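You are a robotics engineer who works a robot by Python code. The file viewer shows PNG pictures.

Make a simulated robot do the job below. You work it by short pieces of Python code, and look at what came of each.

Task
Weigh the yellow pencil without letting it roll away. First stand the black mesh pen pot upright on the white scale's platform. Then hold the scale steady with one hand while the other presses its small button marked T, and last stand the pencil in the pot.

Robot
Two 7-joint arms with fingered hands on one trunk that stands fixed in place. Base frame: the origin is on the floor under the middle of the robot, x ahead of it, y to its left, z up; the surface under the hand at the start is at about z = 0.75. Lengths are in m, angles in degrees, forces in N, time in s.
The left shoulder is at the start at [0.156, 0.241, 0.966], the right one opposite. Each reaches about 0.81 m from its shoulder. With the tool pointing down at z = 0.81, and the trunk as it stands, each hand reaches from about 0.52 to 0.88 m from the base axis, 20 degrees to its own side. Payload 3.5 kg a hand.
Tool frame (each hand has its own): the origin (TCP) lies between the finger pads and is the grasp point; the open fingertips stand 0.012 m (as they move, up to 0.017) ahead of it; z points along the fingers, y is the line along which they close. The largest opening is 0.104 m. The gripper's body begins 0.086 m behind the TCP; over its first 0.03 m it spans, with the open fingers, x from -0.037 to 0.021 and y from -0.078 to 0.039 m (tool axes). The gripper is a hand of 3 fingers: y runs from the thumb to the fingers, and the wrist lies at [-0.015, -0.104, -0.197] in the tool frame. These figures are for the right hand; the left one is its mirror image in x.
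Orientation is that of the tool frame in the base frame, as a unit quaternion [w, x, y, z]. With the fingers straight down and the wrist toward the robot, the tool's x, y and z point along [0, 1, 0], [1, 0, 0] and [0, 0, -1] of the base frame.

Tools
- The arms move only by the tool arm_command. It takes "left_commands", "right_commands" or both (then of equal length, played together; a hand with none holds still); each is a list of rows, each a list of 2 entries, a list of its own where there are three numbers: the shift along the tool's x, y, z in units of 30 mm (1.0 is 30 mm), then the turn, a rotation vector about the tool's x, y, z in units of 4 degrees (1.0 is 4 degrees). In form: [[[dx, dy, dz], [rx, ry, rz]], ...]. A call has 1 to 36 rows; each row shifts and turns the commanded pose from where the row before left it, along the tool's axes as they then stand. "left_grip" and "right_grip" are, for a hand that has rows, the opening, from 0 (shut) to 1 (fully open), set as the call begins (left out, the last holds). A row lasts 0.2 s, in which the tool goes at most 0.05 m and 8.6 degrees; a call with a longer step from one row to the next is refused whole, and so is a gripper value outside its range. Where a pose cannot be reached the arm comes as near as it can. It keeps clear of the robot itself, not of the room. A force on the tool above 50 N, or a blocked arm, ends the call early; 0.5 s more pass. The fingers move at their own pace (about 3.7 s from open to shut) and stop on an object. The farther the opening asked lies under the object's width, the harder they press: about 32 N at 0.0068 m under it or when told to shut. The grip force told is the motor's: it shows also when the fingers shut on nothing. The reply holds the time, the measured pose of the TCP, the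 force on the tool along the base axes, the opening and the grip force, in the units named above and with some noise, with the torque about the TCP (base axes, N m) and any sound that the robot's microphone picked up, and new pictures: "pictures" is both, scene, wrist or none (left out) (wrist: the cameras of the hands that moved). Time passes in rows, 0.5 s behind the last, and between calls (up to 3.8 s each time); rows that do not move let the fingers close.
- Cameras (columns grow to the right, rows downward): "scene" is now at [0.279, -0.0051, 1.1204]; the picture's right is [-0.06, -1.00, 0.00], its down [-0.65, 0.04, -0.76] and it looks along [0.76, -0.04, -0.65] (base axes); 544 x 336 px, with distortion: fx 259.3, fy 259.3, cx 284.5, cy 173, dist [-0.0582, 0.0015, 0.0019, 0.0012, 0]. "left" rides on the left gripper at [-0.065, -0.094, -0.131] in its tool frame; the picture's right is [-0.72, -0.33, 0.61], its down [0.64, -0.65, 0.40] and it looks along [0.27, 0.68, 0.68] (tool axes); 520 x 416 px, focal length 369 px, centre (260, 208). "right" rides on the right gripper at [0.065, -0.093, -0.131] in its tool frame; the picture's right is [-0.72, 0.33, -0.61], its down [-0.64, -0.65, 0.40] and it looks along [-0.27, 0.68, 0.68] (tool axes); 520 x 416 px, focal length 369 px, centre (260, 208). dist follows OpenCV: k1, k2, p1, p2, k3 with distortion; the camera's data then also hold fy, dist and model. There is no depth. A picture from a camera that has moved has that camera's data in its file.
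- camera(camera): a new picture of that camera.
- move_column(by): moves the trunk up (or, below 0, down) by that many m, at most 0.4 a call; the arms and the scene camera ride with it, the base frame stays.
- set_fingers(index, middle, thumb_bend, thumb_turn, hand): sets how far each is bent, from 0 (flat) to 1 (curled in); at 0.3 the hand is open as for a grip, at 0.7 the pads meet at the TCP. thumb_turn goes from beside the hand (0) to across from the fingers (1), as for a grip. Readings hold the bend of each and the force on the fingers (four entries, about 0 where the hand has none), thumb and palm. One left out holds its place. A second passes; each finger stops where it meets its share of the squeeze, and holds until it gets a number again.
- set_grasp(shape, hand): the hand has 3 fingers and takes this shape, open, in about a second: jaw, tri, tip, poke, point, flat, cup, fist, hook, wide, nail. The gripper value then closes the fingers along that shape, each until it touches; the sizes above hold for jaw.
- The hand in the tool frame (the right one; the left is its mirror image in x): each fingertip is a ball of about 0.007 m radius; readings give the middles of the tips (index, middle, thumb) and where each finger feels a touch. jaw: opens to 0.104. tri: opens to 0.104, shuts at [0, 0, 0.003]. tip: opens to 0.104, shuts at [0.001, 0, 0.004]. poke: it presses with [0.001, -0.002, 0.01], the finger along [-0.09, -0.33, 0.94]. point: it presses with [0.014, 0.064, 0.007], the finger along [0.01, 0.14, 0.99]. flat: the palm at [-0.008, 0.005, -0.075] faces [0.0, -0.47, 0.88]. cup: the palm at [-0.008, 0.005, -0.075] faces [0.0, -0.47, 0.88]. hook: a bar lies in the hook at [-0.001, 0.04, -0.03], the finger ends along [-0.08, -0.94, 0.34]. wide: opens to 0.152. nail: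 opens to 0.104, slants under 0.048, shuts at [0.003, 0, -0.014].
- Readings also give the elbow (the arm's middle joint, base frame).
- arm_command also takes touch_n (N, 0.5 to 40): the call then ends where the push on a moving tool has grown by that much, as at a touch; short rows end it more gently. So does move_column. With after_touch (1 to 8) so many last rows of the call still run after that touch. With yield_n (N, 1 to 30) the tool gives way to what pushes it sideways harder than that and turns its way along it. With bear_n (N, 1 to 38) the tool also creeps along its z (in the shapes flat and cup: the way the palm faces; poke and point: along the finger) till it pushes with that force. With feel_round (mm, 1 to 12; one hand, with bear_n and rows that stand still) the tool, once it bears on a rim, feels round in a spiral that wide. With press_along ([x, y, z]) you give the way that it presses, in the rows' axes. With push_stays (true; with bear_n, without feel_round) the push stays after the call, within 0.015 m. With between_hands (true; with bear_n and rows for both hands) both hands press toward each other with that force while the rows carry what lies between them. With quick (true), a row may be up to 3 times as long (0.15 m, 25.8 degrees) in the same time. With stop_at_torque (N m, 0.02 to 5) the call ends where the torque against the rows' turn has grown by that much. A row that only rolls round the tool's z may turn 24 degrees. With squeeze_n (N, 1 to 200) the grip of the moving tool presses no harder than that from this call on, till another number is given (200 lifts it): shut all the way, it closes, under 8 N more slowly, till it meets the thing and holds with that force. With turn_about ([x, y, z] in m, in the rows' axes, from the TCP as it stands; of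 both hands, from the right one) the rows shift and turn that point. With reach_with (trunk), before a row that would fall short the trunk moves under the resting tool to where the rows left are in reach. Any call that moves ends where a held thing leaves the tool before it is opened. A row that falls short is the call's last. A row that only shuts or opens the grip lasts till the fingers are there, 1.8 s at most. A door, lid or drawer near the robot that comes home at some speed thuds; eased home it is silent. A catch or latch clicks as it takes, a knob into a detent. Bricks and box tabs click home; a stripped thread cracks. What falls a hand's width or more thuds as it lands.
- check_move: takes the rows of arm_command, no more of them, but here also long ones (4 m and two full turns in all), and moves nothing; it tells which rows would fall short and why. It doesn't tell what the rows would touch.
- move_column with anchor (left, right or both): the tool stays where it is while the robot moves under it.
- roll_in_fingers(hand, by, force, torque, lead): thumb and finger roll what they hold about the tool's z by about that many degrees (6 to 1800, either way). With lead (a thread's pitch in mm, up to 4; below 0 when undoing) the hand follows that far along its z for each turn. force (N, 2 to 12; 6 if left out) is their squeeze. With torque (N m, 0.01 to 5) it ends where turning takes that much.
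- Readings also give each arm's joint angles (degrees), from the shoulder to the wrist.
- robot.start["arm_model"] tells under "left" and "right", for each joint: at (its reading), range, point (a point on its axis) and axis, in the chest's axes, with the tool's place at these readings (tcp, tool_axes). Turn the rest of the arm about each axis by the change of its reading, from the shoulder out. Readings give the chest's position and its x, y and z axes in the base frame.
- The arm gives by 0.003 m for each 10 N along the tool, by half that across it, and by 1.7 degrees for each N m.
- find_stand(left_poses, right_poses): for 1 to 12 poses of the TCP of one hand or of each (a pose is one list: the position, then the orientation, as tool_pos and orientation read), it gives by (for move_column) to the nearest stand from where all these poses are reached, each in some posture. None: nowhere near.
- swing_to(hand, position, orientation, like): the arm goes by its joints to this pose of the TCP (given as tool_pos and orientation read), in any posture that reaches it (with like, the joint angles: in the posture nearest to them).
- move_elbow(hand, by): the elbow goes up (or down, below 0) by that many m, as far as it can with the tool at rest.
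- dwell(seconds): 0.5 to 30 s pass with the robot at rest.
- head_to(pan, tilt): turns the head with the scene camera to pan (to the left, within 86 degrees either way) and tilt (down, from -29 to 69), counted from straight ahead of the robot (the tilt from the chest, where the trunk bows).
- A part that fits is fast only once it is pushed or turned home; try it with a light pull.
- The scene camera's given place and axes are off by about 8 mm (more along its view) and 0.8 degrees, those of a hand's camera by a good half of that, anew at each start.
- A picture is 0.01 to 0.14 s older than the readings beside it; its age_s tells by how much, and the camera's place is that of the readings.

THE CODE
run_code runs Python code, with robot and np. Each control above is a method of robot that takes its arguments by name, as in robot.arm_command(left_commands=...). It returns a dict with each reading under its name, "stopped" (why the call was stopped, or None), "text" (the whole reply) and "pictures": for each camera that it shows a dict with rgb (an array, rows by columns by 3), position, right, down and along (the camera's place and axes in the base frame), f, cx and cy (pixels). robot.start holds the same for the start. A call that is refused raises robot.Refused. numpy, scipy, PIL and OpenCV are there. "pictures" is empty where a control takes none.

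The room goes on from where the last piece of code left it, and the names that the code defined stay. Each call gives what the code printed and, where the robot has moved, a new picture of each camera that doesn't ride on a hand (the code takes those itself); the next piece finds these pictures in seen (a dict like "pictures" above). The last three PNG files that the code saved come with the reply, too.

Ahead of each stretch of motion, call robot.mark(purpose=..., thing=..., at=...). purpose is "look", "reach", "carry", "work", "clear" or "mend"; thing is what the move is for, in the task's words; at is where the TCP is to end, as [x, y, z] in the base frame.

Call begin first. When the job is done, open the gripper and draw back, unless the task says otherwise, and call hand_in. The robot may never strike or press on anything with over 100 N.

Request:
begin()

```text
The code runs in /workdir/runs/start0.
time: 0.0
left_tool_pos: [0.5109, 0.1016, 1.1066]
left_orientation: [0.0, 0.707, 0.707, 0.0]
left_ft_force: [0.9, 0.2, 0.1]
left_ft_torque: [0.01, 0.05, -0.01]
left_gripper_width: 0.1035
left_gripper_force: 0.1
left_shape: jaw
left_bend: [0.3, 0.3, 0.3, 0.97]
left_finger forces: [0.0, 0.1, 0.1, 0.1, 0.0, 0.0]
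left_fingertips: [[-0.0054, 0.0579, 0.0031], [0.011, 0.0595, 0.0045], [0.0, -0.0589, 0.0015]]
left_joint angles: [147.1, 24.4, -64.0, 93.7, 89.4, -115.2, 68.7]
left_elbow: [0.3828, 0.3404, 1.1381]
right_tool_pos: [0.4937, -0.3187, 1.0212]
right_orientation: [-0.001, 0.708, 0.707, 0.0]
right_ft_force: [1.0, 0.4, -0.4]
right_ft_torque: [0.03, -0.01, 0.02]
right_gripper_width: 0.1037
right_gripper_force: 0.1
right_shape: jaw
right_bend: [0.3, 0.3, 0.3, 0.97]
right_finger forces: [0.0, 0.0, 0.0, 0.0, 0.0, 0.0]
right_fingertips: [[0.0069, 0.0579, 0.0027], [-0.0106, 0.0582, 0.0035], [-0.0002, -0.0588, 0.0015]]
right_joint angles: [120.2, 62.8, -41.6, 116.5, 87.6, -115.2, 47.6]
right_elbow: [0.3029, -0.4996, 1.008]
trunk travel left (down, up): [-0.068, 0.686]
chest position: [0.1376, 0.0001, 0.9741]
chest axes: [[0.9243, -0.0002, -0.3816], [0.0002, 1.0, 0.0], [0.3816, -0.0001, 0.9243]]
head pan, tilt: [-3.1, 40.7]
at 0 s; pictures: scene
```

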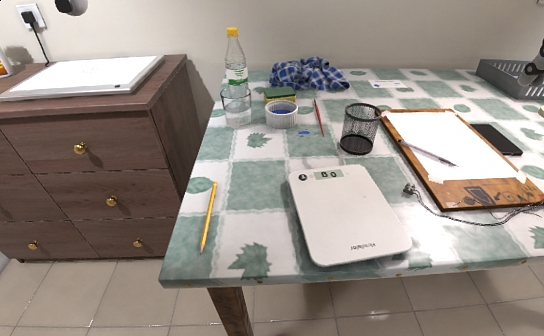

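```python
from PIL import Image
import cv2, json
s=robot.start
print({k:v for k,v in s.items() if k not in('pictures','text')})
def sv(p,name,scale=2,box=None):
    im=Image.fromarray(np.asarray(p['rgb']).astype('uint8'))
    if box: im=im.crop(box)
    im=im.resize((int(im.width*scale),int(im.height*scale)),Image.LANCZOS); im.save(name)
sc=s['pictures']['scene']
print({k:v for k,v in sc.items() if k!='rgb'})
sv(sc,'a.png',4,(150,70,450,300))
L=robot.camera(camera='left'); R=robot.camera(camera='right')
print(L.keys())
pl=L['pictures']['left'];pr=R['pictures']['right']
print({k:v for k,v in pl.items() if k!='rgb'});print({k:v for k,v in pr.items() if k!='rgb'})
sv(pl,'b.png');sv(pr,'c.png')
```

```text
{'stopped': None, 'time': 0.0, 'left_tool_pos': [0.5109, 0.1016, 1.1066], 'left_orientation': [0.0, 0.707, 0.707, 0.0], 'left_ft_force': [0.9, 0.2, 0.1], 'left_ft_torque': [0.01, 0.05, -0.01], 'left_gripper_width': 0.1035, 'left_gripper_force': 0.1, 'left_shape': 'jaw', 'left_bend': [0.3, 0.3, 0.3, 0.97], 'left_finger forces': [0.0, 0.1, 0.1, 0.1, 0.0, 0.0], 'left_fingertips': [[-0.0054, 0.0579, 0.0031], [0.011, 0.0595, 0.0045], [0.0, -0.0589, 0.0015]], 'left_joint angles': [147.1, 24.4, -64.0, 93.7, 89.4, -115.2, 68.7], 'left_elbow': [0.3828, 0.3404, 1.1381], 'right_tool_pos': [0.4937, -0.3187, 1.0212], 'right_orientation': [-0.001, 0.708, 0.707, 0.0], 'right_ft_force': [1.0, 0.4, -0.4], 'right_ft_torque': [0.03, -0.01, 0.02], 'right_gripper_width': 0.1037, 'right_gripper_force': 0.1, 'right_shape': 'jaw', 'right_bend': [0.3, 0.3, 0.3, 0.97], 'right_finger forces': [0.0, 0.0, 0.0, 0.0, 0.0, 0.0], 'right_fingertips': [[0.0069, 0.0579, 0.0027], [-0.0106, 0.0582, 0.0035], [-0.0002, -0.0588, 0.0015]], 'right_joint angles': [120.2, 62.8, -41.6, 116.5, 87.6, -115.2, 47.6], 'right_elbow':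 [0.3029, -0.4996, 1.008], 'trunk travel left (down, up)': [-0.068, 0.686], 'chest position': [0.1376, 0.0001, 0.9741], 'chest axes': [[0.9243, -0.0002, -0.3816], [0.0002, 1.0, 0.0], [0.3816, -0.0001, 0.9243]], 'head pan, tilt': [-3.1, 40.7], 'arm_model': {'left': {'at': [147.13, 24.39, -63.96, 93.7, 89.42, -115.17, 68.68], 'range': [[-66.0, 170.0], [-23.0, 147.0], [-147.0, 147.0], [2.0, 144.0], [-164.0, 164.0], [-115.0, 115.0], [-172.0, 172.0]], 'point': [[0.02, 0.1735, 0.0], [0.02, 0.2405, 0.0], [0.0647, 0.2779, 0.0692], [0.1643, 0.3416, 0.2465], [0.1604, 0.2768, 0.3139], [0.1228, 0.1171, 0.4085], [0.1701, 0.1171, 0.3805]], 'axis': [[0.0, -1.0, 0.0], [-0.8399, 0.0, 0.5428], [-0.4943, -0.413, -0.7649], [0.853, -0.3998, -0.3354], [0.1988, 0.8432, -0.4994], [-0.4738, -0.3634, -0.8021], [-0.861, 0.0, 0.5086]], 'slides': [False, False, False, False, False, False, False], 'tcp': [0.2946, 0.102, 0.266], 'tool_axes': [[0.0001, 1.0, 0.0002], [0.9244, -0.0001, 0.3815], [0.3815, 0.0001, -0.9244]]}, 'right': {'at': [120.18, 62.84, -41.62, 116.51, 87.64, -115.17, 47.56], 'range': [[-66.0, 170.0], [-23.0, 147.0], [-147.0, 147.0], [2.0, 144.0], [-164.0, 164.0], [-115.0, 115.0], [-172.0, 172.0]], 'point': [[0.02, -0.1735, 0.0], [0.02, -0.2405, 0.0], [0.0557, -0.321, 0.0208], [0.1429, -0.5001, 0.0963], [0.1498, -0.4596, 0.1804], [0.1394, -0.333, 0.3208], [0.1867, -0.333, 0.2928]], 'axis': [[0.0, -1.0, 0.0], [0.5028, 0.0, -0.8644], [0.3946, -0.8897, 0.2295], [-0.9089, -0.3413, 0.2397], [-0.0554, 0.6685, 0.7416], [0.3756, -0.6743, 0.6358], [0.8609, -0.0002, -0.5088]], 'slides': [False, False, False, False, False, False, False], 'tcp': [0.3111, -0.318, 0.1783], 'tool_axes': [[-0.0002, 1.0, -0.0007], [0.9245, 0.0004, 0.3813], [0.3813, -0.0006, -0.9245]]}}}
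{'position': array([ 0.279 , -0.0051,  1.1204]), 'right': array([-0.0551, -0.9985,  0.    ]), 'down': array([-0.6505,  0.0359, -0.7587]), 'along': array([ 0.7575, -0.0418, -0.6515]), 'f': 259.3, 'cx': 284.5, 'cy': 173.0, 'fy': 259.3, 'dist': array([-0.0582,  0.0015,  0.0019,  0.0012,  0.    ]), 'model': 'radial', 'age_s': 0.088}
dict_keys(['stopped', 'text', 'taken', 'pictures'])
{'position': array([0.4187, 0.0362, 1.2388]), 'right': array([-0.3256, -0.7197, -0.6133]), 'down': array([-0.6529,  0.6403, -0.4047]), 'along': array([ 0.6839,  0.2686, -0.6783]), 'f': 368.8, 'cx': 260.0, 'cy': 208.0, 'age_s': 0.092}
{'position': array([ 0.399 , -0.2538,  1.1493]), 'right': array([ 0.3274, -0.7186,  0.6135]), 'down': array([-0.6522, -0.6416, -0.4035]), 'along': array([ 0.6836, -0.268 , -0.6788]), 'f': 368.8, 'cx': 260.0, 'cy': 208.0, 'age_s': 0.074}
at 0 s; pictures: a.png, b.png, c.png
```

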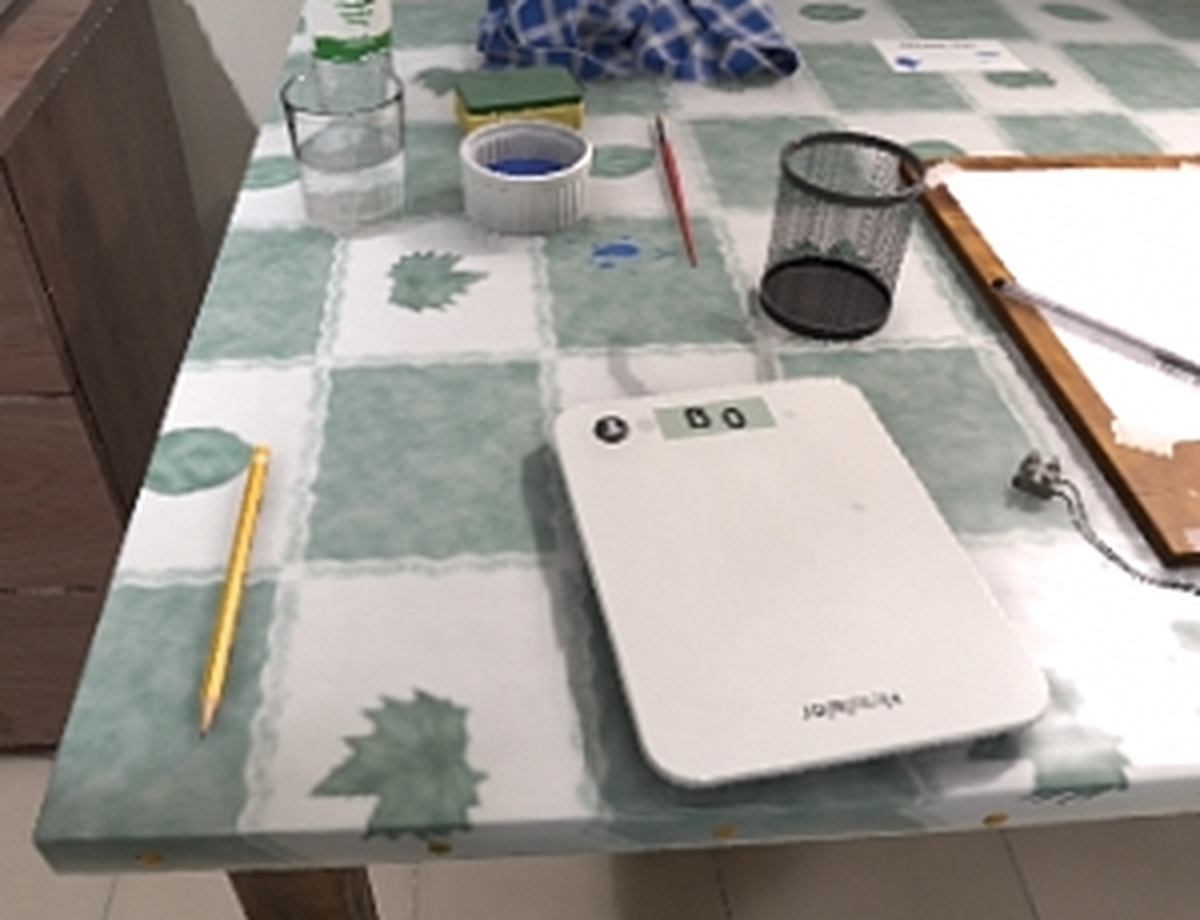

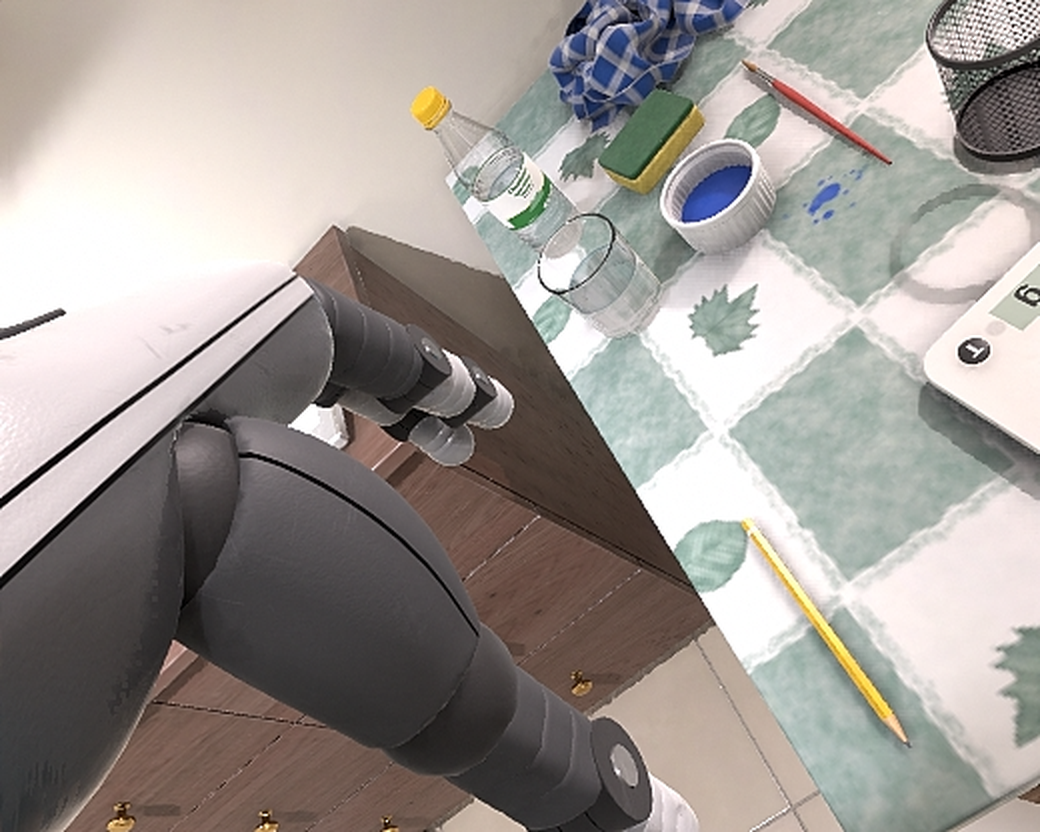

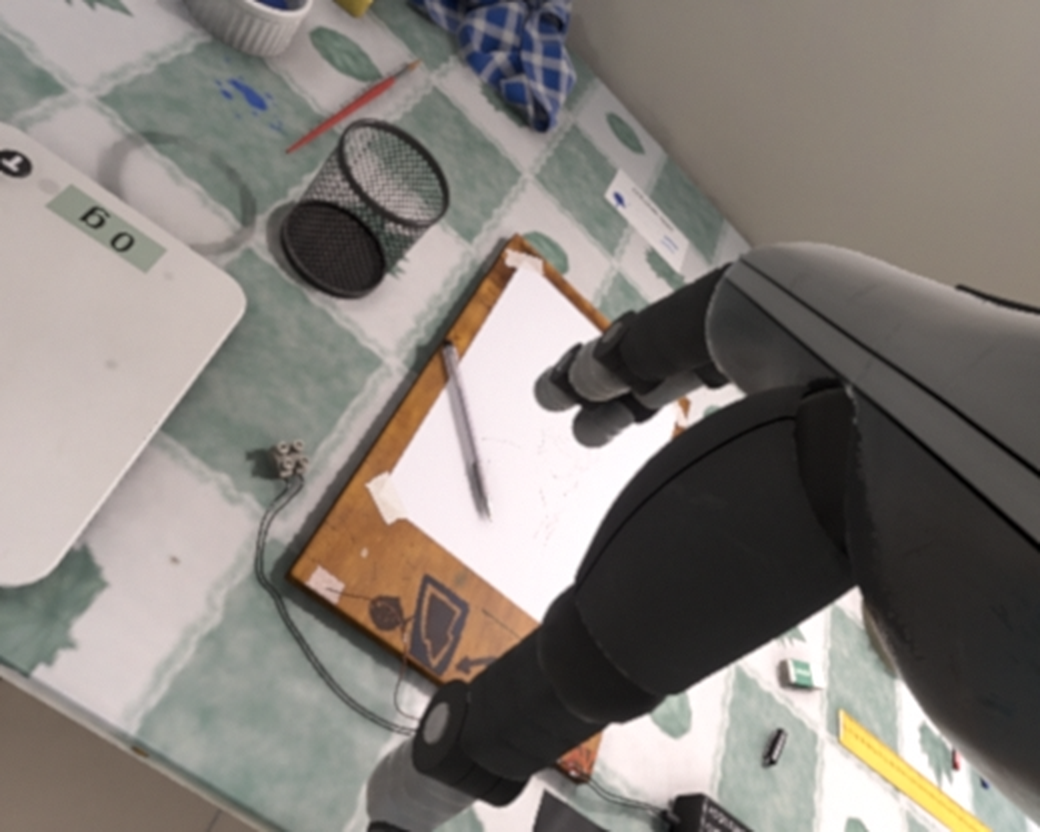

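```python
from scipy.spatial.transform import Rotation as Rot
from scipy.optimize import least_squares
def ray(p,u,v):
    if 'dist' in p and p['dist'] is not None:
        K=np.array([[p['f'],0,p['cx']],[0,p.get('fy',p['f']),p['cy']],[0,0,1.]])
        x,y=cv2.undistortPoints(np.array([[[u,v]]],float),K,np.array(p['dist'],float))[0,0]
    else: x,y=(u-p['cx'])/p['f'],(v-p['cy'])/p['f']
    d=np.array(p['right'])*x+np.array(p['down'])*y+np.array(p['along'])
    return np.array(p['position']),d/np.linalg.norm(d)
def onz(p,u,v,z):
    o,d=ray(p,u,v); return o+d*(z-o[2])/d[2]
def proj(p,X):
    X=np.atleast_2d(X)-np.array(p['position'])
    c=np.stack([X@np.array(p['right']),X@np.array(p['down']),X@np.array(p['along'])],1)
    K=np.array([[p['f'],0,p['cx']],[0,p.get('fy',p['f']),p['cy']],[0,0,1.]])
    D=np.array(p['dist'],float) if p.get('dist') is not None else np.zeros(5)
    return cv2.projectPoints(c,np.zeros(3),np.zeros(3),K,D)[0][:,0]
def tri(*obs):
    A=np.zeros((3,3));b=np.zeros(3);rs=[ray(*o) for o in obs]
    for o,d in rs:
        M=np.eye(3)-np.outer(d,d);A+=M;b+=M@o
    X=np.linalg.solve(A,b)
    return X.round(4),[round(float(np.linalg.norm(np.cross(X-o,d))),4) for o,d in rs]
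def zoom(p,name,box,scale,step=10,pts=None):
    from PIL import ImageDraw
    im=Image.fromarray(np.asarray(p['rgb']).astype('uint8')).crop(box)
    im=im.resize((im.width*scale,im.height*scale),Image.BICUBIC)
    d=ImageDraw.Draw(im)
    for u in range((box[0]//step+1)*step,box[2],step):
        x=(u-box[0]+.5)*scale; d.line([x,0,x,8],fill='red'); d.text((x+2,8),str(u),fill='red')
    for v in range((box[1]//step+1)*step,box[3],step):
        y=(v-box[1]+.5)*scale; d.line([0,y,8,y],fill='red'); d.text((10,y-5),str(v),fill='red')
    if pts is not None:
        for u,v in pts:
            x=(u-box[0]+.5)*scale;y=(v-box[1]+.5)*scale; d.ellipse([x-1.5,y-1.5,x+1.5,y+1.5],fill='red')
    im.save(name)
sc0,pl0,pr0=sc,pl,pr
def S(x,y): return (sc0,150+x/4-.5,70+y/4-.5)
def Lf(x,y): return (pl0,x/2-.5,y/2-.5)
def Rt(x,y): return (pr0,x/2-.5,y/2-.5)
print('T',tri(S(611,430),Lf(974,351),Rt(13,163)))
print('brush end',tri(S(694,265),Lf(891,162),Rt(287,151)))
print('brush tip',tri(S(658,116),Lf(742,61),Rt(418,62)))
print('blue',tri(S(617,250),Lf(824,197),Rt(247,95)))
print('pencil tip',tri(S(203,738),Lf(911,747)))
print('pencil end',tri(S(260,447),Lf(746,521)))
print('cloth corner',tri(S(548,355),Lf(856,316),Rt(82,95)))
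print('cloth corner',tri(S(322,360),Lf(716,438)))
print('cloth corner',tri(S(290,570),Lf(848,590)))
print('spot',tri(S(858,506),Rt(111,364)))
print('board c',tri(S(1170,563),Rt(289,575)))
zoom(sc0,'a.png',(270,90,430,280),6)
zoom(pr0,'b.png',(0,40,240,300),4)
zoom(pl0,'c.png',(340,0,520,400),3,20)
```

```text
T (array([ 0.6759, -0.0695,  0.7613]), [0.0067, 0.0037, 0.0034])
brush end (array([ 0.8555, -0.1445,  0.7452]), [0.0063, 0.0028, 0.0038])
brush tip (array([ 1.0832, -0.1511,  0.7458]), [0.0054, 0.002, 0.0058])
blue (array([ 0.8744, -0.095 ,  0.745 ]), [0.0071, 0.0021, 0.0053])
pencil tip (array([0.5043, 0.1086, 0.7703]), [0.0036, 0.0036])
pencil end (array([0.6659, 0.1098, 0.7738]), [0.0035, 0.0035])
cloth corner (array([ 0.7667, -0.0423,  0.7408]), [0.0072, 0.0031, 0.0043])
cloth corner (array([0.7354, 0.0894, 0.7729]), [0.0004, 0.0004])
cloth corner (array([0.5921, 0.0857, 0.7657]), [0.0046, 0.0046])
spot (array([ 0.6205, -0.1813,  0.756 ]), [0.0037, 0.0037])
board c (array([ 0.587 , -0.3289,  0.7444]), [0.0018, 0.0018])
at 0 s; pictures: a.png, b.png, c.png
```

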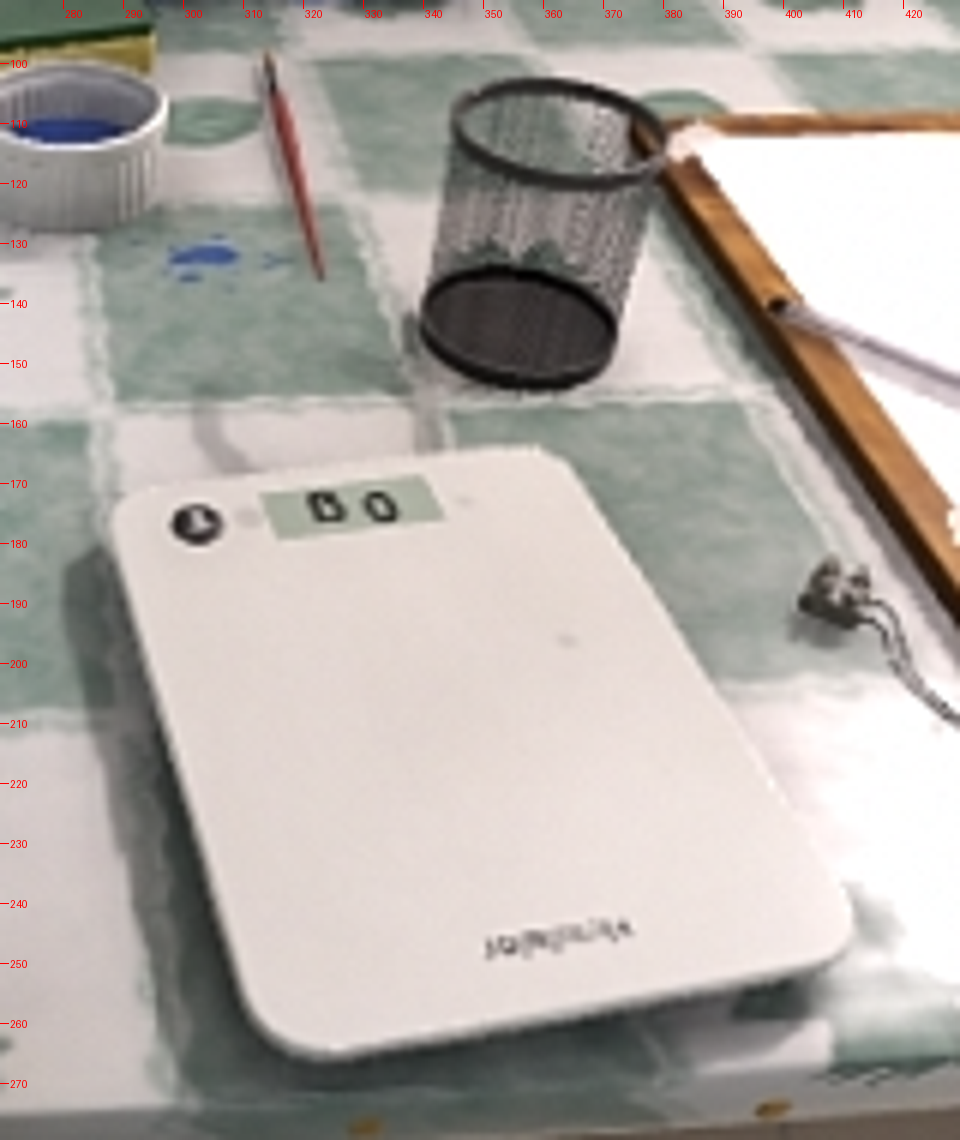

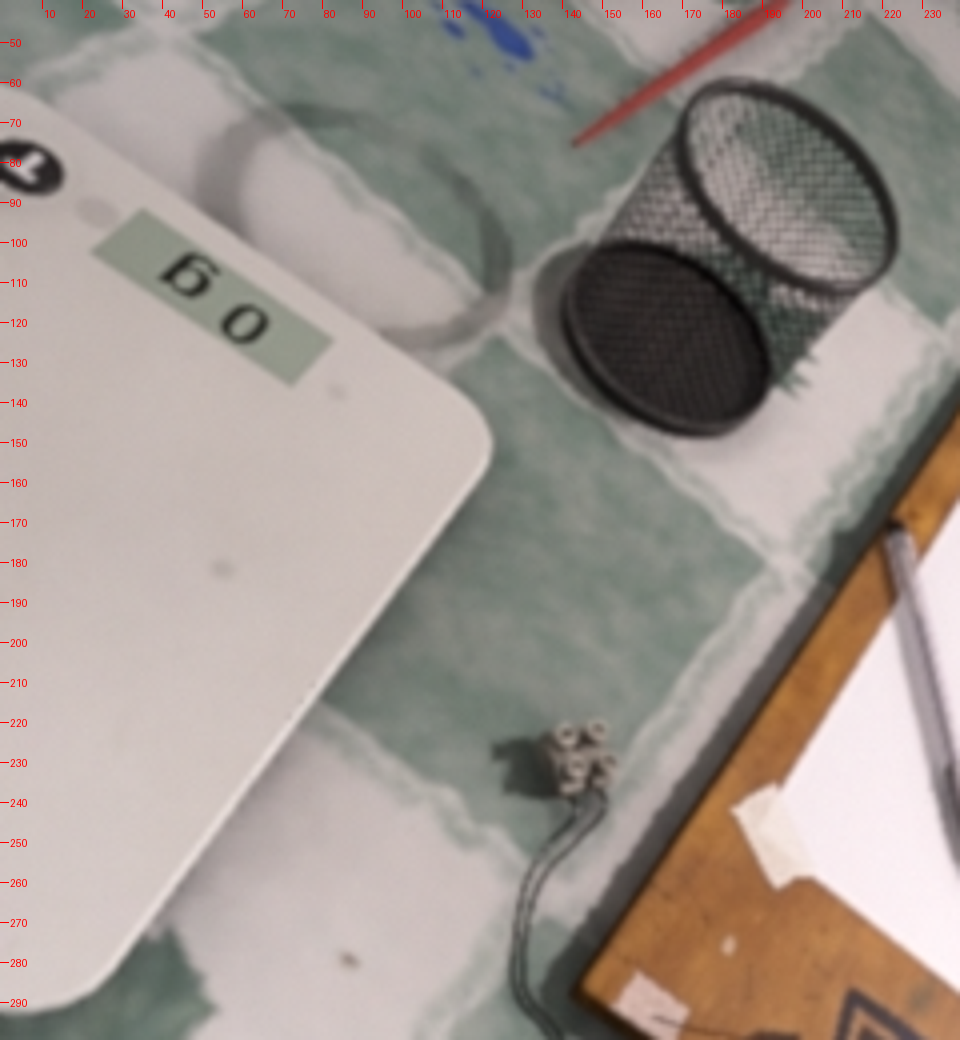

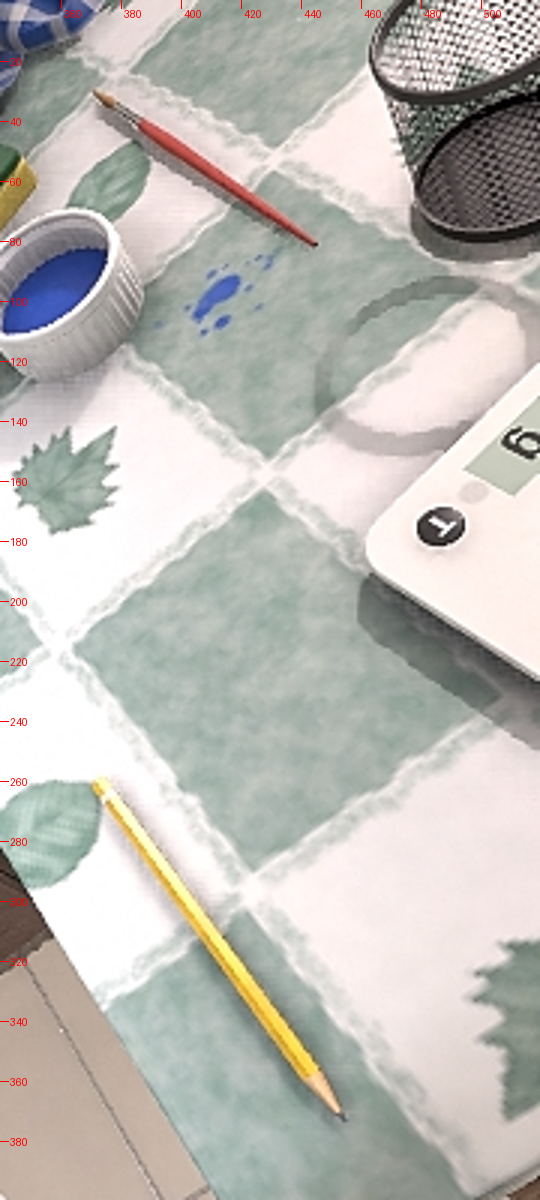

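```python
def rect(p,z,x0=0.42,x1=1.12,y0=-0.6,y1=0.2,res=0.001):
    xs=np.arange(x1,x0,-res);ys=np.arange(y1,y0,-res)
    X,Y=np.meshgrid(xs,ys,indexing='ij')
    P=np.stack([X.ravel(),Y.ravel(),np.full(X.size,z)],1)
    uv=projf(p,P).reshape(*X.shape,2).astype('float32')
    return cv2.remap(np.asarray(p['rgb']).astype('uint8'),uv[...,0],uv[...,1],cv2.INTER_CUBIC)
def projf(p,X):
    X=np.atleast_2d(X)-np.array(p['position'])
    zc=X@np.array(p['along']); zc=np.where(zc<1e-3,1e-3,zc)
    x=X@np.array(p['right'])/zc;y=X@np.array(p['down'])/zc
    if p.get('dist') is not None:
        k1,k2,p1,p2,k3=p['dist'];r2=np.minimum(x*x+y*y,4);k=1+k1*r2+k2*r2**2+k3*r2**3
        x,y=x*k+2*p1*x*y+p2*(r2+2*x*x),y*k+p1*(r2+2*y*y)+2*p2*x*y
    return np.stack([p['f']*x+p['cx'],p.get('fy',p['f'])*y+p['cy']],1)
def avg(cam,n=6):
    ps=[robot.camera(camera=cam)['pictures'][cam] for i in range(n)]
    p=dict(ps[0]);p['rgb']=np.mean([np.asarray(q['rgb'],float) for q in ps],0).round().astype('uint8')
    for k in('position','right','down','along'): p[k]=np.mean([q[k] for q in ps],0)
    return p
sc0,pl0,pr0=avg('scene'),avg('left'),avg('right')
for p,n in((sc0,'a'),(pl0,'b'),(pr0,'c')):
    print(p['position'],p['along'])
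    Image.fromarray(rect(p,0.745)).save(n+'.png')
```

```text
[ 0.279  -0.0051  1.1204] [ 0.7575 -0.0418 -0.6515]
[0.4187 0.0362 1.2388] [ 0.6839  0.2686 -0.6783]
[ 0.399  -0.2538  1.1493] [ 0.6836 -0.268  -0.6788]
at 0 s; pictures: a.png, b.png, c.png
```

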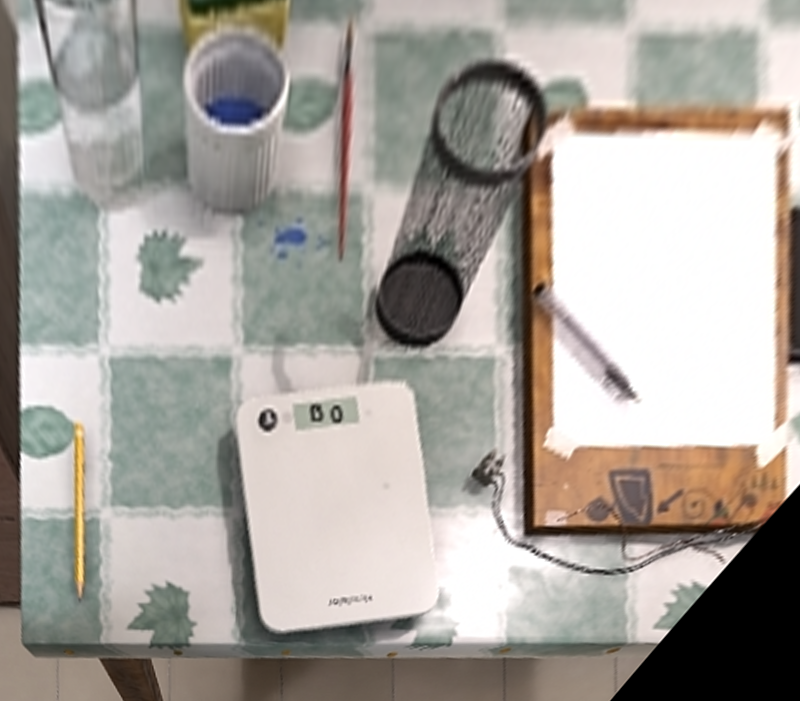

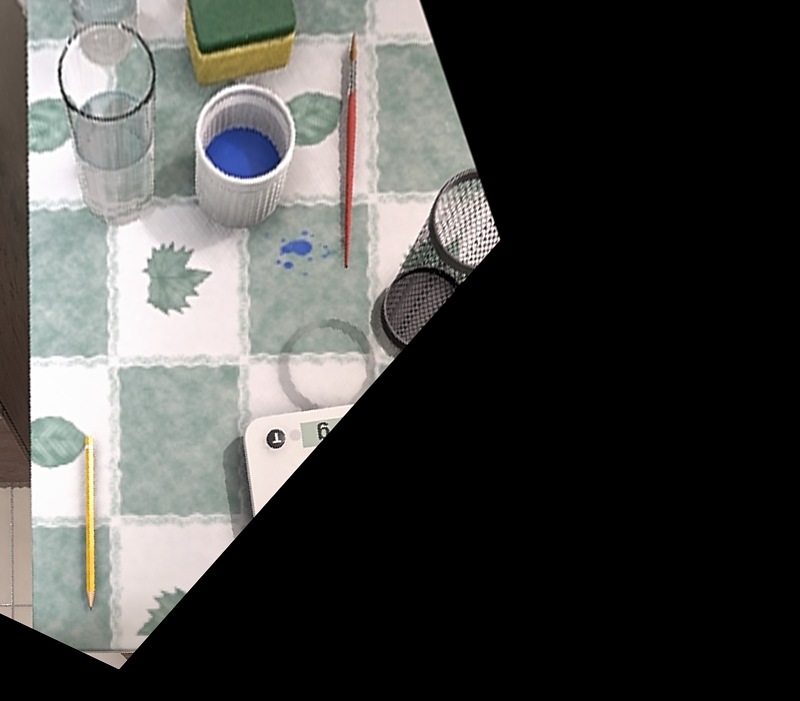

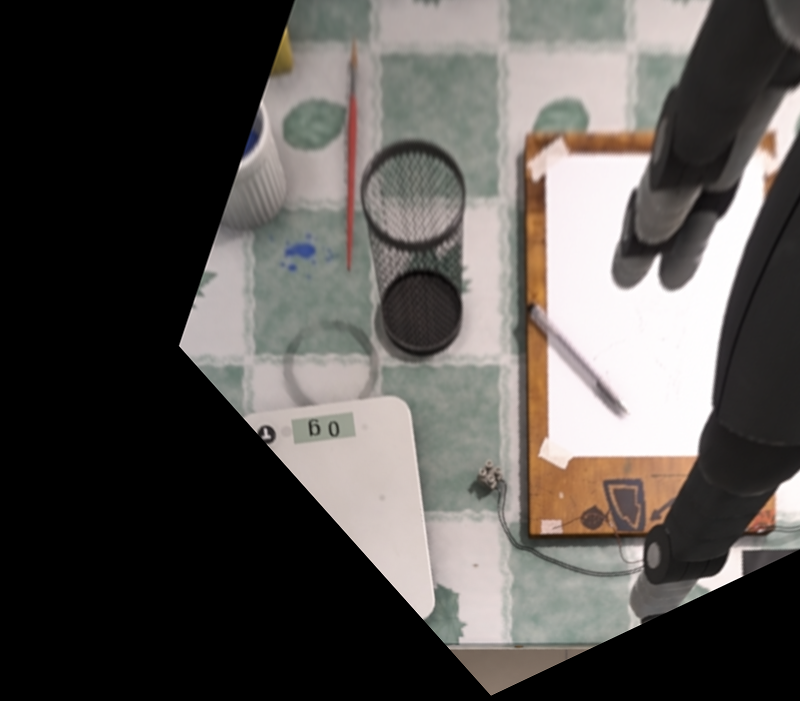

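```python
sc0['cam']='scene';pl0['cam']='left';pr0['cam']='right'
CAL={c:np.zeros(6) for c in('scene','left','right')}
def cor(p,cal=None):
    c=(cal or CAL)[p['cam']]
    M=np.stack([p['right'],p['down'],p['along']],1)
    M2=M@Rot.from_rotvec(c[3:]).as_matrix()
    q=dict(p);q['position']=np.array(p['position'])+M@c[:3]
    q['right'],q['down'],q['along']=M2.T
    return q
def g(im):
    a=im.astype('float32').mean(2); return cv2.GaussianBlur(a,(0,0),1.5)-cv2.GaussianBlur(a,(0,0),12)
def match(pa,pb,xy,z=0.745,h=22,sr=22,usecal=False):
    qa,qb=(cor(pa),cor(pb)) if usecal else (pa,pb)
    x,y=xy;m=(h+sr+20)/1000
    A=g(rect(qa,z,x-m,x+m,y-m,y+m));B=g(rect(qb,z,x-m,x+m,y-m,y+m));c=h+sr+20
    r=cv2.matchTemplate(B[c-h-sr:c+h+sr+1,c-h-sr:c+h+sr+1],A[c-h:c+h+1,c-h:c+h+1],cv2.TM_CCOEFF_NORMED)
    i,j=np.unravel_index(r.argmax(),r.shape)
    if min(i,j)==0 or max(i,j)==2*sr: return None
    di=(r[i-1,j]-r[i+1,j])/(2*(r[i-1,j]-2*r[i,j]+r[i+1,j]));dj=(r[i,j-1]-r[i,j+1])/(2*(r[i,j-1]-2*r[i,j]+r[i,j+1]))
    xb,yb=x-(i+di-sr)/1000,y-(j+dj-sr)/1000
    return [(pa,*projf(qa,[x,y,z])[0]),(pb,*projf(qb,[xb,yb,z])[0])],float(r.max()),(round(xb-x,4),round(yb-y,4))
def px(c,r): return (1.12-r/1000,0.2-c/1000)
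TAB=[]
for pa,pb,lst in((pl0,sc0,[(175,278),(296,250),(243,360),(113,360),(115,520),(60,440),(372,38),(318,118),(170,612)]),
                 (pr0,sc0,[(300,250),(378,47),(500,47),(503,360),(315,122),(505,515)]),
                 (pl0,pr0,[(296,250),(318,118),(372,38),(372,200),(305,350),(350,345)])):
    for c in lst:
        m=match(pa,pb,px(*c))
        print(pa['cam'],pb['cam'],c,m and m[1:])
        if m and m[1]>0.7: TAB.append(m[0])
FREE=[[S(611,430),Lf(974,351),Rt(13,163)]]
FREE=[[(sc0,302.3,176.8),(pl0,486.5,174.8),(pr0,6.3,81.2)]]
def fit(zprior=(0.75,0.015)):
    def unpack(x): return {'scene':x[:6],'left':x[6:12],'right':x[12:18]},x[18]
    def res(x):
        cal,z=unpack(x);r=[]
        for ob in TAB:
            P=[onz(cor(p,cal),u,v,z) for p,u,v in ob]
            r+=list((P[0]-P[1])[:2]/0.001)
        for ob in FREE:
            qs=[(cor(p,cal),u,v) for p,u,v in ob]
            A=np.zeros((3,3));b=np.zeros(3);rs=[ray(*o) for o in qs]
            for o,d in rs:
                M=np.eye(3)-np.outer(d,d);A+=M;b+=M@o
            X=np.linalg.solve(A,b)
            for q,u,v in qs: r+=list((projf(q,X)[0]-[u,v])/0.7)
        for ob,X in KNOWN:
            r+=list((projf(cor(ob[0],cal),X)[0]-ob[1:3])/ob[3])
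        r+=list(x[:3]/[.005,.005,.008])+list(x[3:6]/np.radians(.6))
        for k in(6,12): r+=list(x[k:k+3]/[.003,.003,.005])+list(x[k+3:k+6]/np.radians(.35))
        r.append((z-zprior[0])/zprior[1])
        return np.array(r)
    o=least_squares(res,np.r_[np.zeros(18),0.745],x_scale=0.01,loss='soft_l1')
    cal,z=unpack(o.x)
    sd=np.sqrt(np.diag(np.linalg.inv(o.jac.T@o.jac)))
    print('z',z,sd[18],'cost',o.cost,len(o.fun));print({k:(np.round(v[:3]*1000,1),np.degrees(v[3:]).round(2)) for k,v in cal.items()})
    return cal,z,o
KNOWN=[]
CAL,ZT,o=fit();print(o.fun.round(1))
print(tri(*[(cor(p),u,v) for p,u,v in FREE[0]]))
```

```text
left scene (175, 278) (0.9595950841903687, (np.float64(0.0122), np.float64(0.0073)))
left scene (296, 250) (0.9335189461708069, (np.float64(0.0107), np.float64(0.0056)))
left scene (243, 360) (0.9859708547592163, (np.float64(0.0091), np.float64(0.007)))
left scene (113, 360) (0.9757798314094543, (np.float64(0.0109), np.float64(0.009)))
left scene (115, 520) (0.9738937020301819, (np.float64(0.0082), np.float64(0.0098)))
left scene (60, 440) (0.9793598055839539, (np.float64(0.0102), np.float64(0.0101)))
left scene (372, 38) (0.9409606456756592, (np.float64(0.0124), np.float64(0.0033)))
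left scene (318, 118) (0.8615224957466125, (np.float64(0.0129), np.float64(0.0044)))
left scene (170, 612) None
right scene (300, 250) (0.9475663900375366, (np.float64(0.0136), np.float64(0.0096)))
right scene (378, 47) None
right scene (500, 47) None
right scene (503, 360) (0.9358935356140137, (np.float64(0.0091), np.float64(0.0044)))
right scene (315, 122) (0.770289421081543, (np.float64(0.0199), np.float64(0.0048)))
right scene (505, 515) (0.7403045296669006, (np.float64(-0.0057), np.float64(0.0001)))
left right (296, 250) (0.9708571434020996, (np.float64(-0.0028), np.float64(-0.004)))
left right (318, 118) (0.9118166565895081, (np.float64(-0.0062), np.float64(-0.0043)))
left right (372, 38) (0.9039614796638489, (np.float64(-0.0094), np.float64(-0.0022)))
left right (372, 200) (0.43896201252937317, (np.float64(-0.0059), np.float64(-0.0131)))
left right (305, 350) (0.9879693984985352, (np.float64(-0.001), np.float64(-0.004)))
left right (350, 345) (0.9605090022087097, (np.float64(-0.0013), np.float64(-0.003)))
z 0.7480569590439126 0.008858364177178684 cost 17.236299596962063 59
{'scene': (array([4.6, 3.5, 5.7]), array([-0.08,  0.1 , -0.35])), 'left': (array([ 0. , -0.1,  2.1]), array([-0.02, -0.02,  0.19])), 'right': (array([  0.2,  -1.4, -12.1]), array([ 0.02, -0.01, -0.02]))}
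[-0.2  0.1 -0.2 -0.3  0.2 -0.4  0.2 -0.  -0.4 -0.1 -0.1  0.4  0.6 -0.1
 -0.3 -0.1  0.4 -0.3 -1.9 -2.2 -0.3  3.4  6.6  2.5 -0.5 -0.1 -0.6  0.5
  0.2 -0.3  0.2  0.4  0.2  0.5  0.3 -0.1 -0.   0.7  0.4 -0.2  0.9  0.7
  0.7 -0.1  0.2 -0.6  0.  -0.   0.4 -0.1 -0.1  0.5  0.1 -0.5 -2.4  0.
 -0.  -0.1 -0.1]
(array([ 0.669 , -0.0684,  0.7678]), [0.0004, 0.0006, 0.0004])
at 0 s; pictures: none, as the robot has not moved
```

```python
TAB=[t for i,t in enumerate(TAB) if i not in(10,11)]
CAL,ZT,o=fit((0.75,0.008));print(o.fun.round(1))
print('T',tri(*[(cor(p),u,v) for p,u,v in FREE[0]]))
def mosaic(ps,z,box,res,name,circ=None):
    ims=[]
    for p in ps:
        im=rect(cor(p),z,*box,res=res).copy()
        for x in np.arange(np.ceil(box[0]*50)/50,box[1],.02):
            r=int(round((box[1]-x)/res)); cv2.line(im,(0,r),(10,r),(255,0,0)); cv2.putText(im,'%.2f'%x,(11,r+4),0,.35,(255,0,0))
        for y in np.arange(np.ceil(box[2]*50)/50,box[3],.02):
            c=int(round((box[3]-y)/res)); cv2.line(im,(c,0),(c,10),(255,0,0)); cv2.putText(im,'%.2f'%y,(c-14,20),0,.33,(255,0,0))
        for (x,y,r) in circ or []:
            cv2.circle(im,(int(round((box[3]-y)/res)),int(round((box[1]-x)/res))),int(round(r/res)),(255,0,0),1,cv2.LINE_AA)
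        ims.append(im)
    Image.fromarray(np.hstack(ims)).save(name)
# rim points read from the top views (z=.745 uncorrected)
def back(p,c,r):
    x,y=px(c,r); return (cor(p),*projf(p,[x,y,.745])[0])
print('rim c',tri(back(sc0,489,122),back(pr0,413,194)))
print('base c',tri(back(sc0,420,295),back(pr0,421.5,310)))
mosaic([sc0,pl0,pr0],0.847,(0.73,0.87,-0.29,-0.15),0.00035,'a.png')
mosaic([sc0,pl0,pr0],0.753,(0.73,0.87,-0.29,-0.15),0.00035,'b.png')
mosaic([sc0,pl0,pr0],0.768,(0.45,0.73,-0.26,-0.02),0.0005,'c.png')
```

```text
z 0.7465733728361627 0.006821271799328212 cost 4.1152777210077245 55
{'scene': (array([6.6, 3.2, 2.7]), array([-0.16, -0.  , -0.27])), 'left': (array([-0.7, -1.3,  1.1]), array([-0.09,  0.03,  0.24])), 'right': (array([-1. , -0.8, -7.9]), array([ 0.13,  0.1 , -0.05]))}
[-0.4  0.1 -0.1 -0.   0.4 -0.2  0.1 -0.2  0.  -0.2 -0.1  0.1  0.5  0.2
 -0.5  0.2  0.3 -0.  -0.5 -0.1 -0.3 -0.  -0.2  0.2  0.5 -1.1 -0.1  0.5
 -0.2  0.2  0.1 -0.2 -0.1  0.3  0.1  0.2  1.3  0.6  0.3 -0.3 -0.  -0.4
 -0.2 -0.4  0.2 -0.3  0.1  0.7 -0.3 -0.3 -1.6  0.4  0.3 -0.1 -0.4]
T (array([ 0.6706, -0.0698,  0.7656]), [0.0003, 0.0003, 0.0001])
rim c (array([ 0.8042, -0.2186,  0.8409]), [0.0001, 0.0001])
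base c (array([ 0.8031, -0.2181,  0.754 ]), [0.0003, 0.0003])
at 0 s; pictures: a.png, b.png, c.png
```

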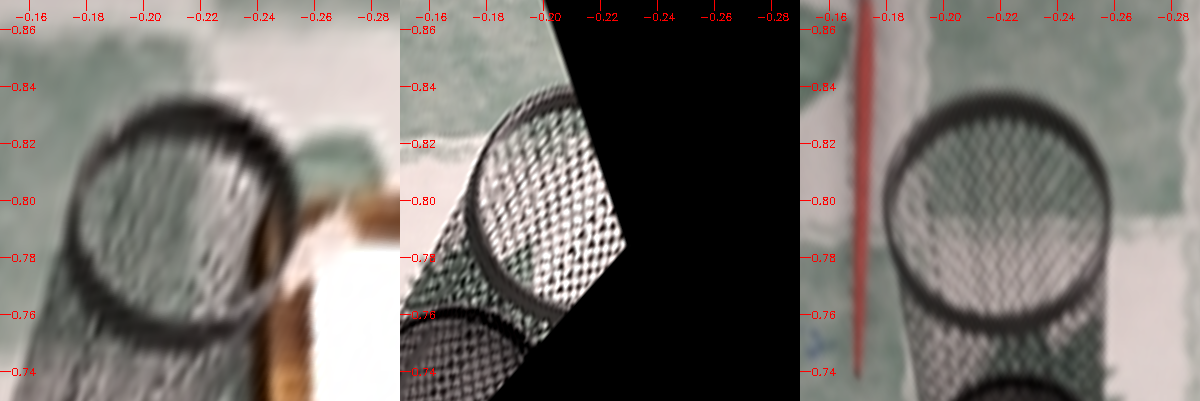

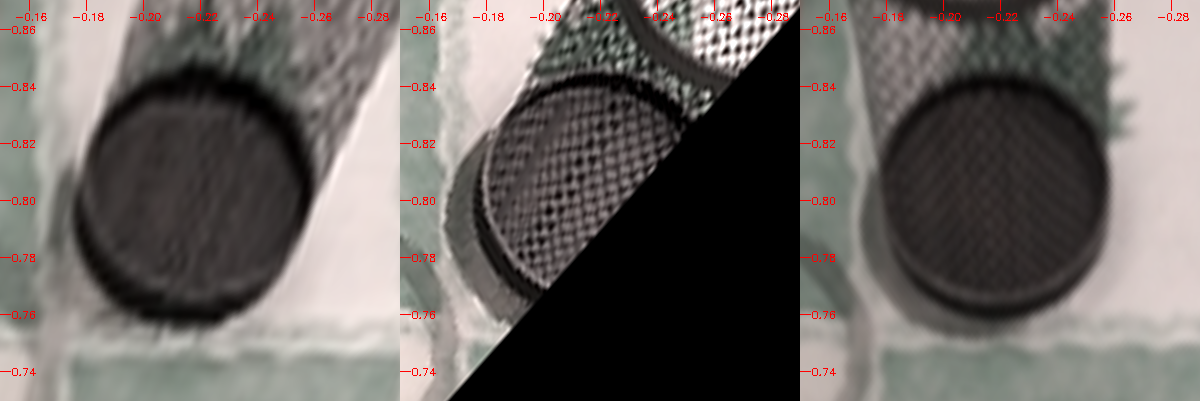

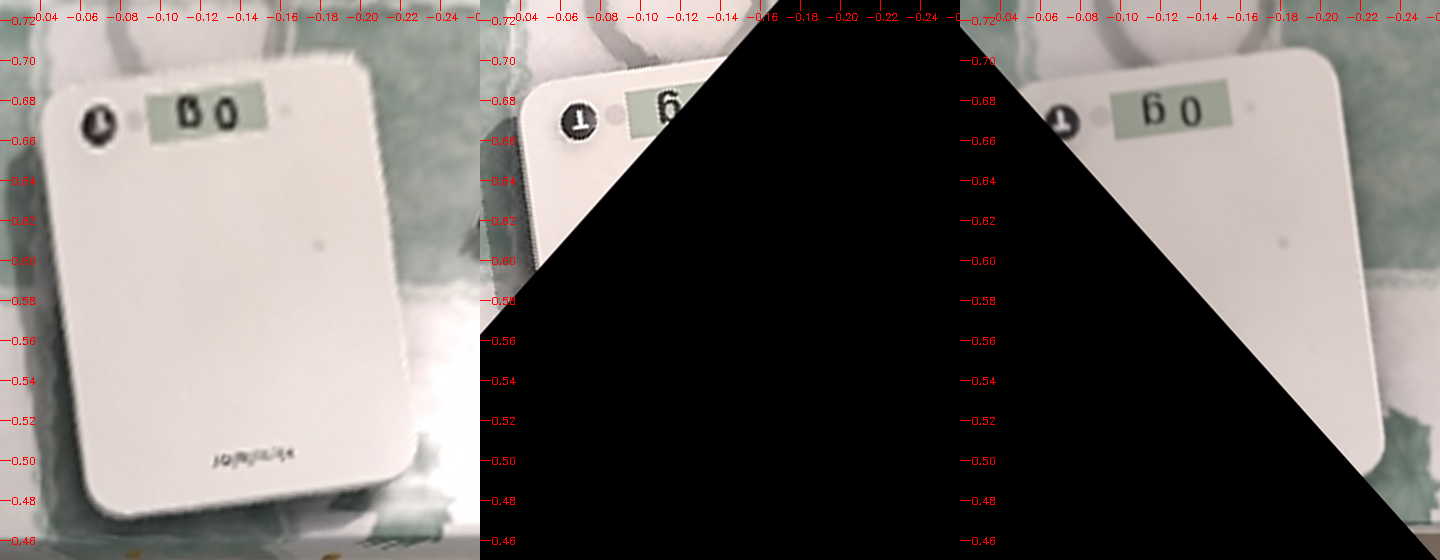

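```python
from scipy.spatial.transform import Slerp
from scipy.interpolate import PchipInterpolator
ST=dict(robot.start)
def upd(r):
    ST.update({k:v for k,v in r.items() if k not in('pictures',)})
    for c,p in r.get('pictures',{}).items(): p['cam']=c
    return r
def q2R(q): return Rot.from_quat([q[1],q[2],q[3],q[0]])
def R2q(R): x,y,z,w=R.as_quat(); return [float(w),float(x),float(y),float(z)]
def pose(h): return np.array(ST[h+'_tool_pos'],float),q2R(ST[h+'_orientation'])
def down(yaw): return Rot.from_euler('z',yaw,degrees=True)*Rot.from_matrix(np.array([[0,1,0],[1,0,0],[0,0,-1.]]).T)
def path(p0,R0,wps,v=0.04,w=7.0,n=None,ease=True):
    P=[np.array(p0,float)]+[np.array(p,float) for p,_ in wps];Rs=[R0]
    for _,R in wps: Rs.append(R if R is not None else Rs[-1])
    d=[max(np.linalg.norm(P[i+1]-P[i])/v,np.degrees((Rs[i].inv()*Rs[i+1]).magnitude())/w,1e-3) for i in range(len(wps))]
    t=np.r_[0,np.cumsum(d)];f=PchipInterpolator(t,np.array(P));sl=Slerp(t,Rot.concatenate(Rs))
    N=n or int(np.ceil(t[-1]))+(2 if ease else 0)
    wgt=np.array([min(1,(i+1)/3,(N-i)/3) if ease else 1 for i in range(N)],float)
    s=np.clip(np.cumsum(wgt)/wgt.sum()*t[-1],0,t[-1])
    return [(f(x),sl(x)) for x in s]
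def torows(p0,R0,ps):
    rows=[]
    for p,R in ps:
        rows.append([(R0.inv().apply(p-p0)/0.03).tolist(),(np.degrees((R0.inv()*R).as_rotvec())/4).tolist()]);p0,R0=p,R
    return rows
def rows(h,wps,start=None,**k):
    p0,R0=start or pose(h); return torows(p0,R0,path(p0,R0,wps,**k))
def show(h):
    for k in('tool_pos','orientation','ft_force','ft_torque','gripper_width','gripper_force','finger forces','fingertips','joint angles','elbow'): print(h,k,ST[h+'_'+k])
    print('stopped',ST['stopped'],'t',ST['time'],'chest',ST['chest position'])
def go(h,wps,grip=None,v=0.04,w=7.0,n=None,ease=True,still=0,**k):
    a={h+'_commands':rows(h,wps,v=v,w=w,n=n,ease=ease)+[[[0,0,0],[0,0,0]]]*still}
    if grip is not None: a[h+'_grip']=grip
    return upd(robot.arm_command(**a,**k))
POT=np.array([0.8036,-0.2183])
print(robot.check_move(right_commands=rows('right',[([*POT,0.89],down(0)),([*POT,0.82],None),([*POT,0.88],None),([.575,-.139,.88],None),([.575,-.139,.84],None)]))['text'])
for a in(0,20):
  print(robot.check_move(right_commands=torows(*pose('right'),[(np.array([*POT,0.82]),down(a)),(np.array([.575,-.139,.84]),down(a)),(np.array([.575,-.139,.9]),down(a)),(np.array([.69,-.195,.9]),down(51.5)),(np.array([.69,-.195,.76]),down(51.5))]))['text'])
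def Rxz(x,z):
    x=np.array(x,float);z=np.array(z,float);x/=np.linalg.norm(x);z-=x*(x@z);z/=np.linalg.norm(z);return Rot.from_matrix(np.stack([x,np.cross(z,x),z],1))
a=np.radians(20)
RP=Rxz([0,np.sin(a),-np.cos(a)],[0,-1,0])
print(robot.check_move(left_commands=torows(*pose('left'),[(np.array([.67,-.07,0.775]),down(-55)),(np.array([.56,.11,.8]),down(-90)),(np.array([.56,.11,.745]),down(-90)),(np.array([.56,.11,.9]),down(-90)),(np.array([.575,-.16,1.02]),RP),(np.array([.575,-.16,.9]),RP)]))['text'])
for p,t,e in((sc0,(150+203/4-.5,70+738/4-.5),(150+260/4-.5,70+447/4-.5)),(pl0,(455,373),(372,259))):
    print(onz(cor(p),*t,ZT+.004),onz(cor(p),*e,ZT+.004))
```

```text
every row is in reach
right fingertips at the last pose, as now bent (base frame): [[0.632, -0.132, 0.835], [0.633, -0.149, 0.834], [0.515, -0.139, 0.836]]
every row is in reach
right fingertips at the last pose, as now bent (base frame): [[0.721, -0.145, 0.755], [0.735, -0.155, 0.754], [0.653, -0.241, 0.757]]
every row is in reach
right fingertips at the last pose, as now bent (base frame): [[0.721, -0.145, 0.755], [0.735, -0.155, 0.754], [0.653, -0.241, 0.757]]
every row is in reach
left fingertips at the last pose, as now bent (base frame): [[0.633, -0.164, 0.905], [0.634, -0.16, 0.889], [0.516, -0.161, 0.9]]
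[0.51039892 0.10974023 0.75057337] [0.68206456 0.1124121  0.75057337]
[0.51010112 0.10948967 0.75057337] [0.68173686 0.11056198 0.75057337]
at 0 s; pictures: scene
```

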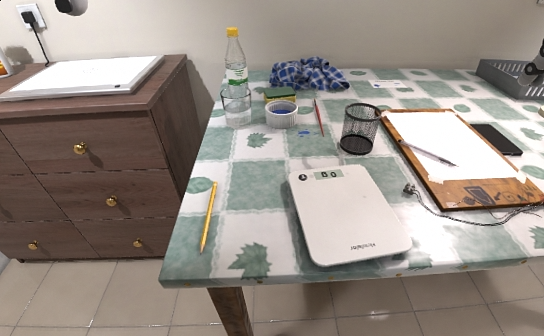

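```python
robot.mark(purpose='reach',thing='black mesh pen pot',at=[*POT,0.822])
r=go('right',[([POT[0]-.02,POT[1]-.005,0.92],down(20)),([*POT,0.885],None)],pictures='both')
show('right')
def shot(c,n=4):
    p=avg(c,n);p['cam']=c;return p
pr1=shot('right');sc1=shot('scene')
th=np.linspace(0,2*np.pi,40)
def circ(c,r,z): return np.stack([c[0]+r*np.cos(th),c[1]+r*np.sin(th),np.full(len(th),z)],1)
def tips(h):
    p,R=pose(h);return p+R.apply(ST[h+'_fingertips'])
PT=np.vstack([circ(POT,.039,.841),circ(POT,.039,.754),tips('right')])
zoom(pr1,'a.png',(0,0,520,416),2,50,projf(cor(pr1),PT))
zoom(sc1,'b.png',(260,20,460,200),5,20,projf(cor(sc1),PT))
```

```text
right tool_pos [0.8057, -0.2175, 0.8835]
right orientation [0.001, 0.574, 0.819, -0.001]
right ft_force [0.3, 0.4, 0.9]
right ft_torque [-0.01, -0.03, 0.0]
right gripper_width 0.1037
right gripper_force 0.2
right finger forces [0.0, 0.0, 0.0, 0.1, 0.1, 0.0]
right fingertips [[0.0069, 0.0579, 0.0027], [-0.0106, 0.0582, 0.0035], [-0.0002, -0.0588, 0.0015]]
right joint angles [116.2, 18.8, -63.0, 37.5, 71.4, -72.6, -4.0]
right elbow [0.4498, -0.3127, 0.9936]
stopped None t 2.8 chest [0.138, -0.0005, 0.973]
at 3 s; pictures: scene, a.png, b.png
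```

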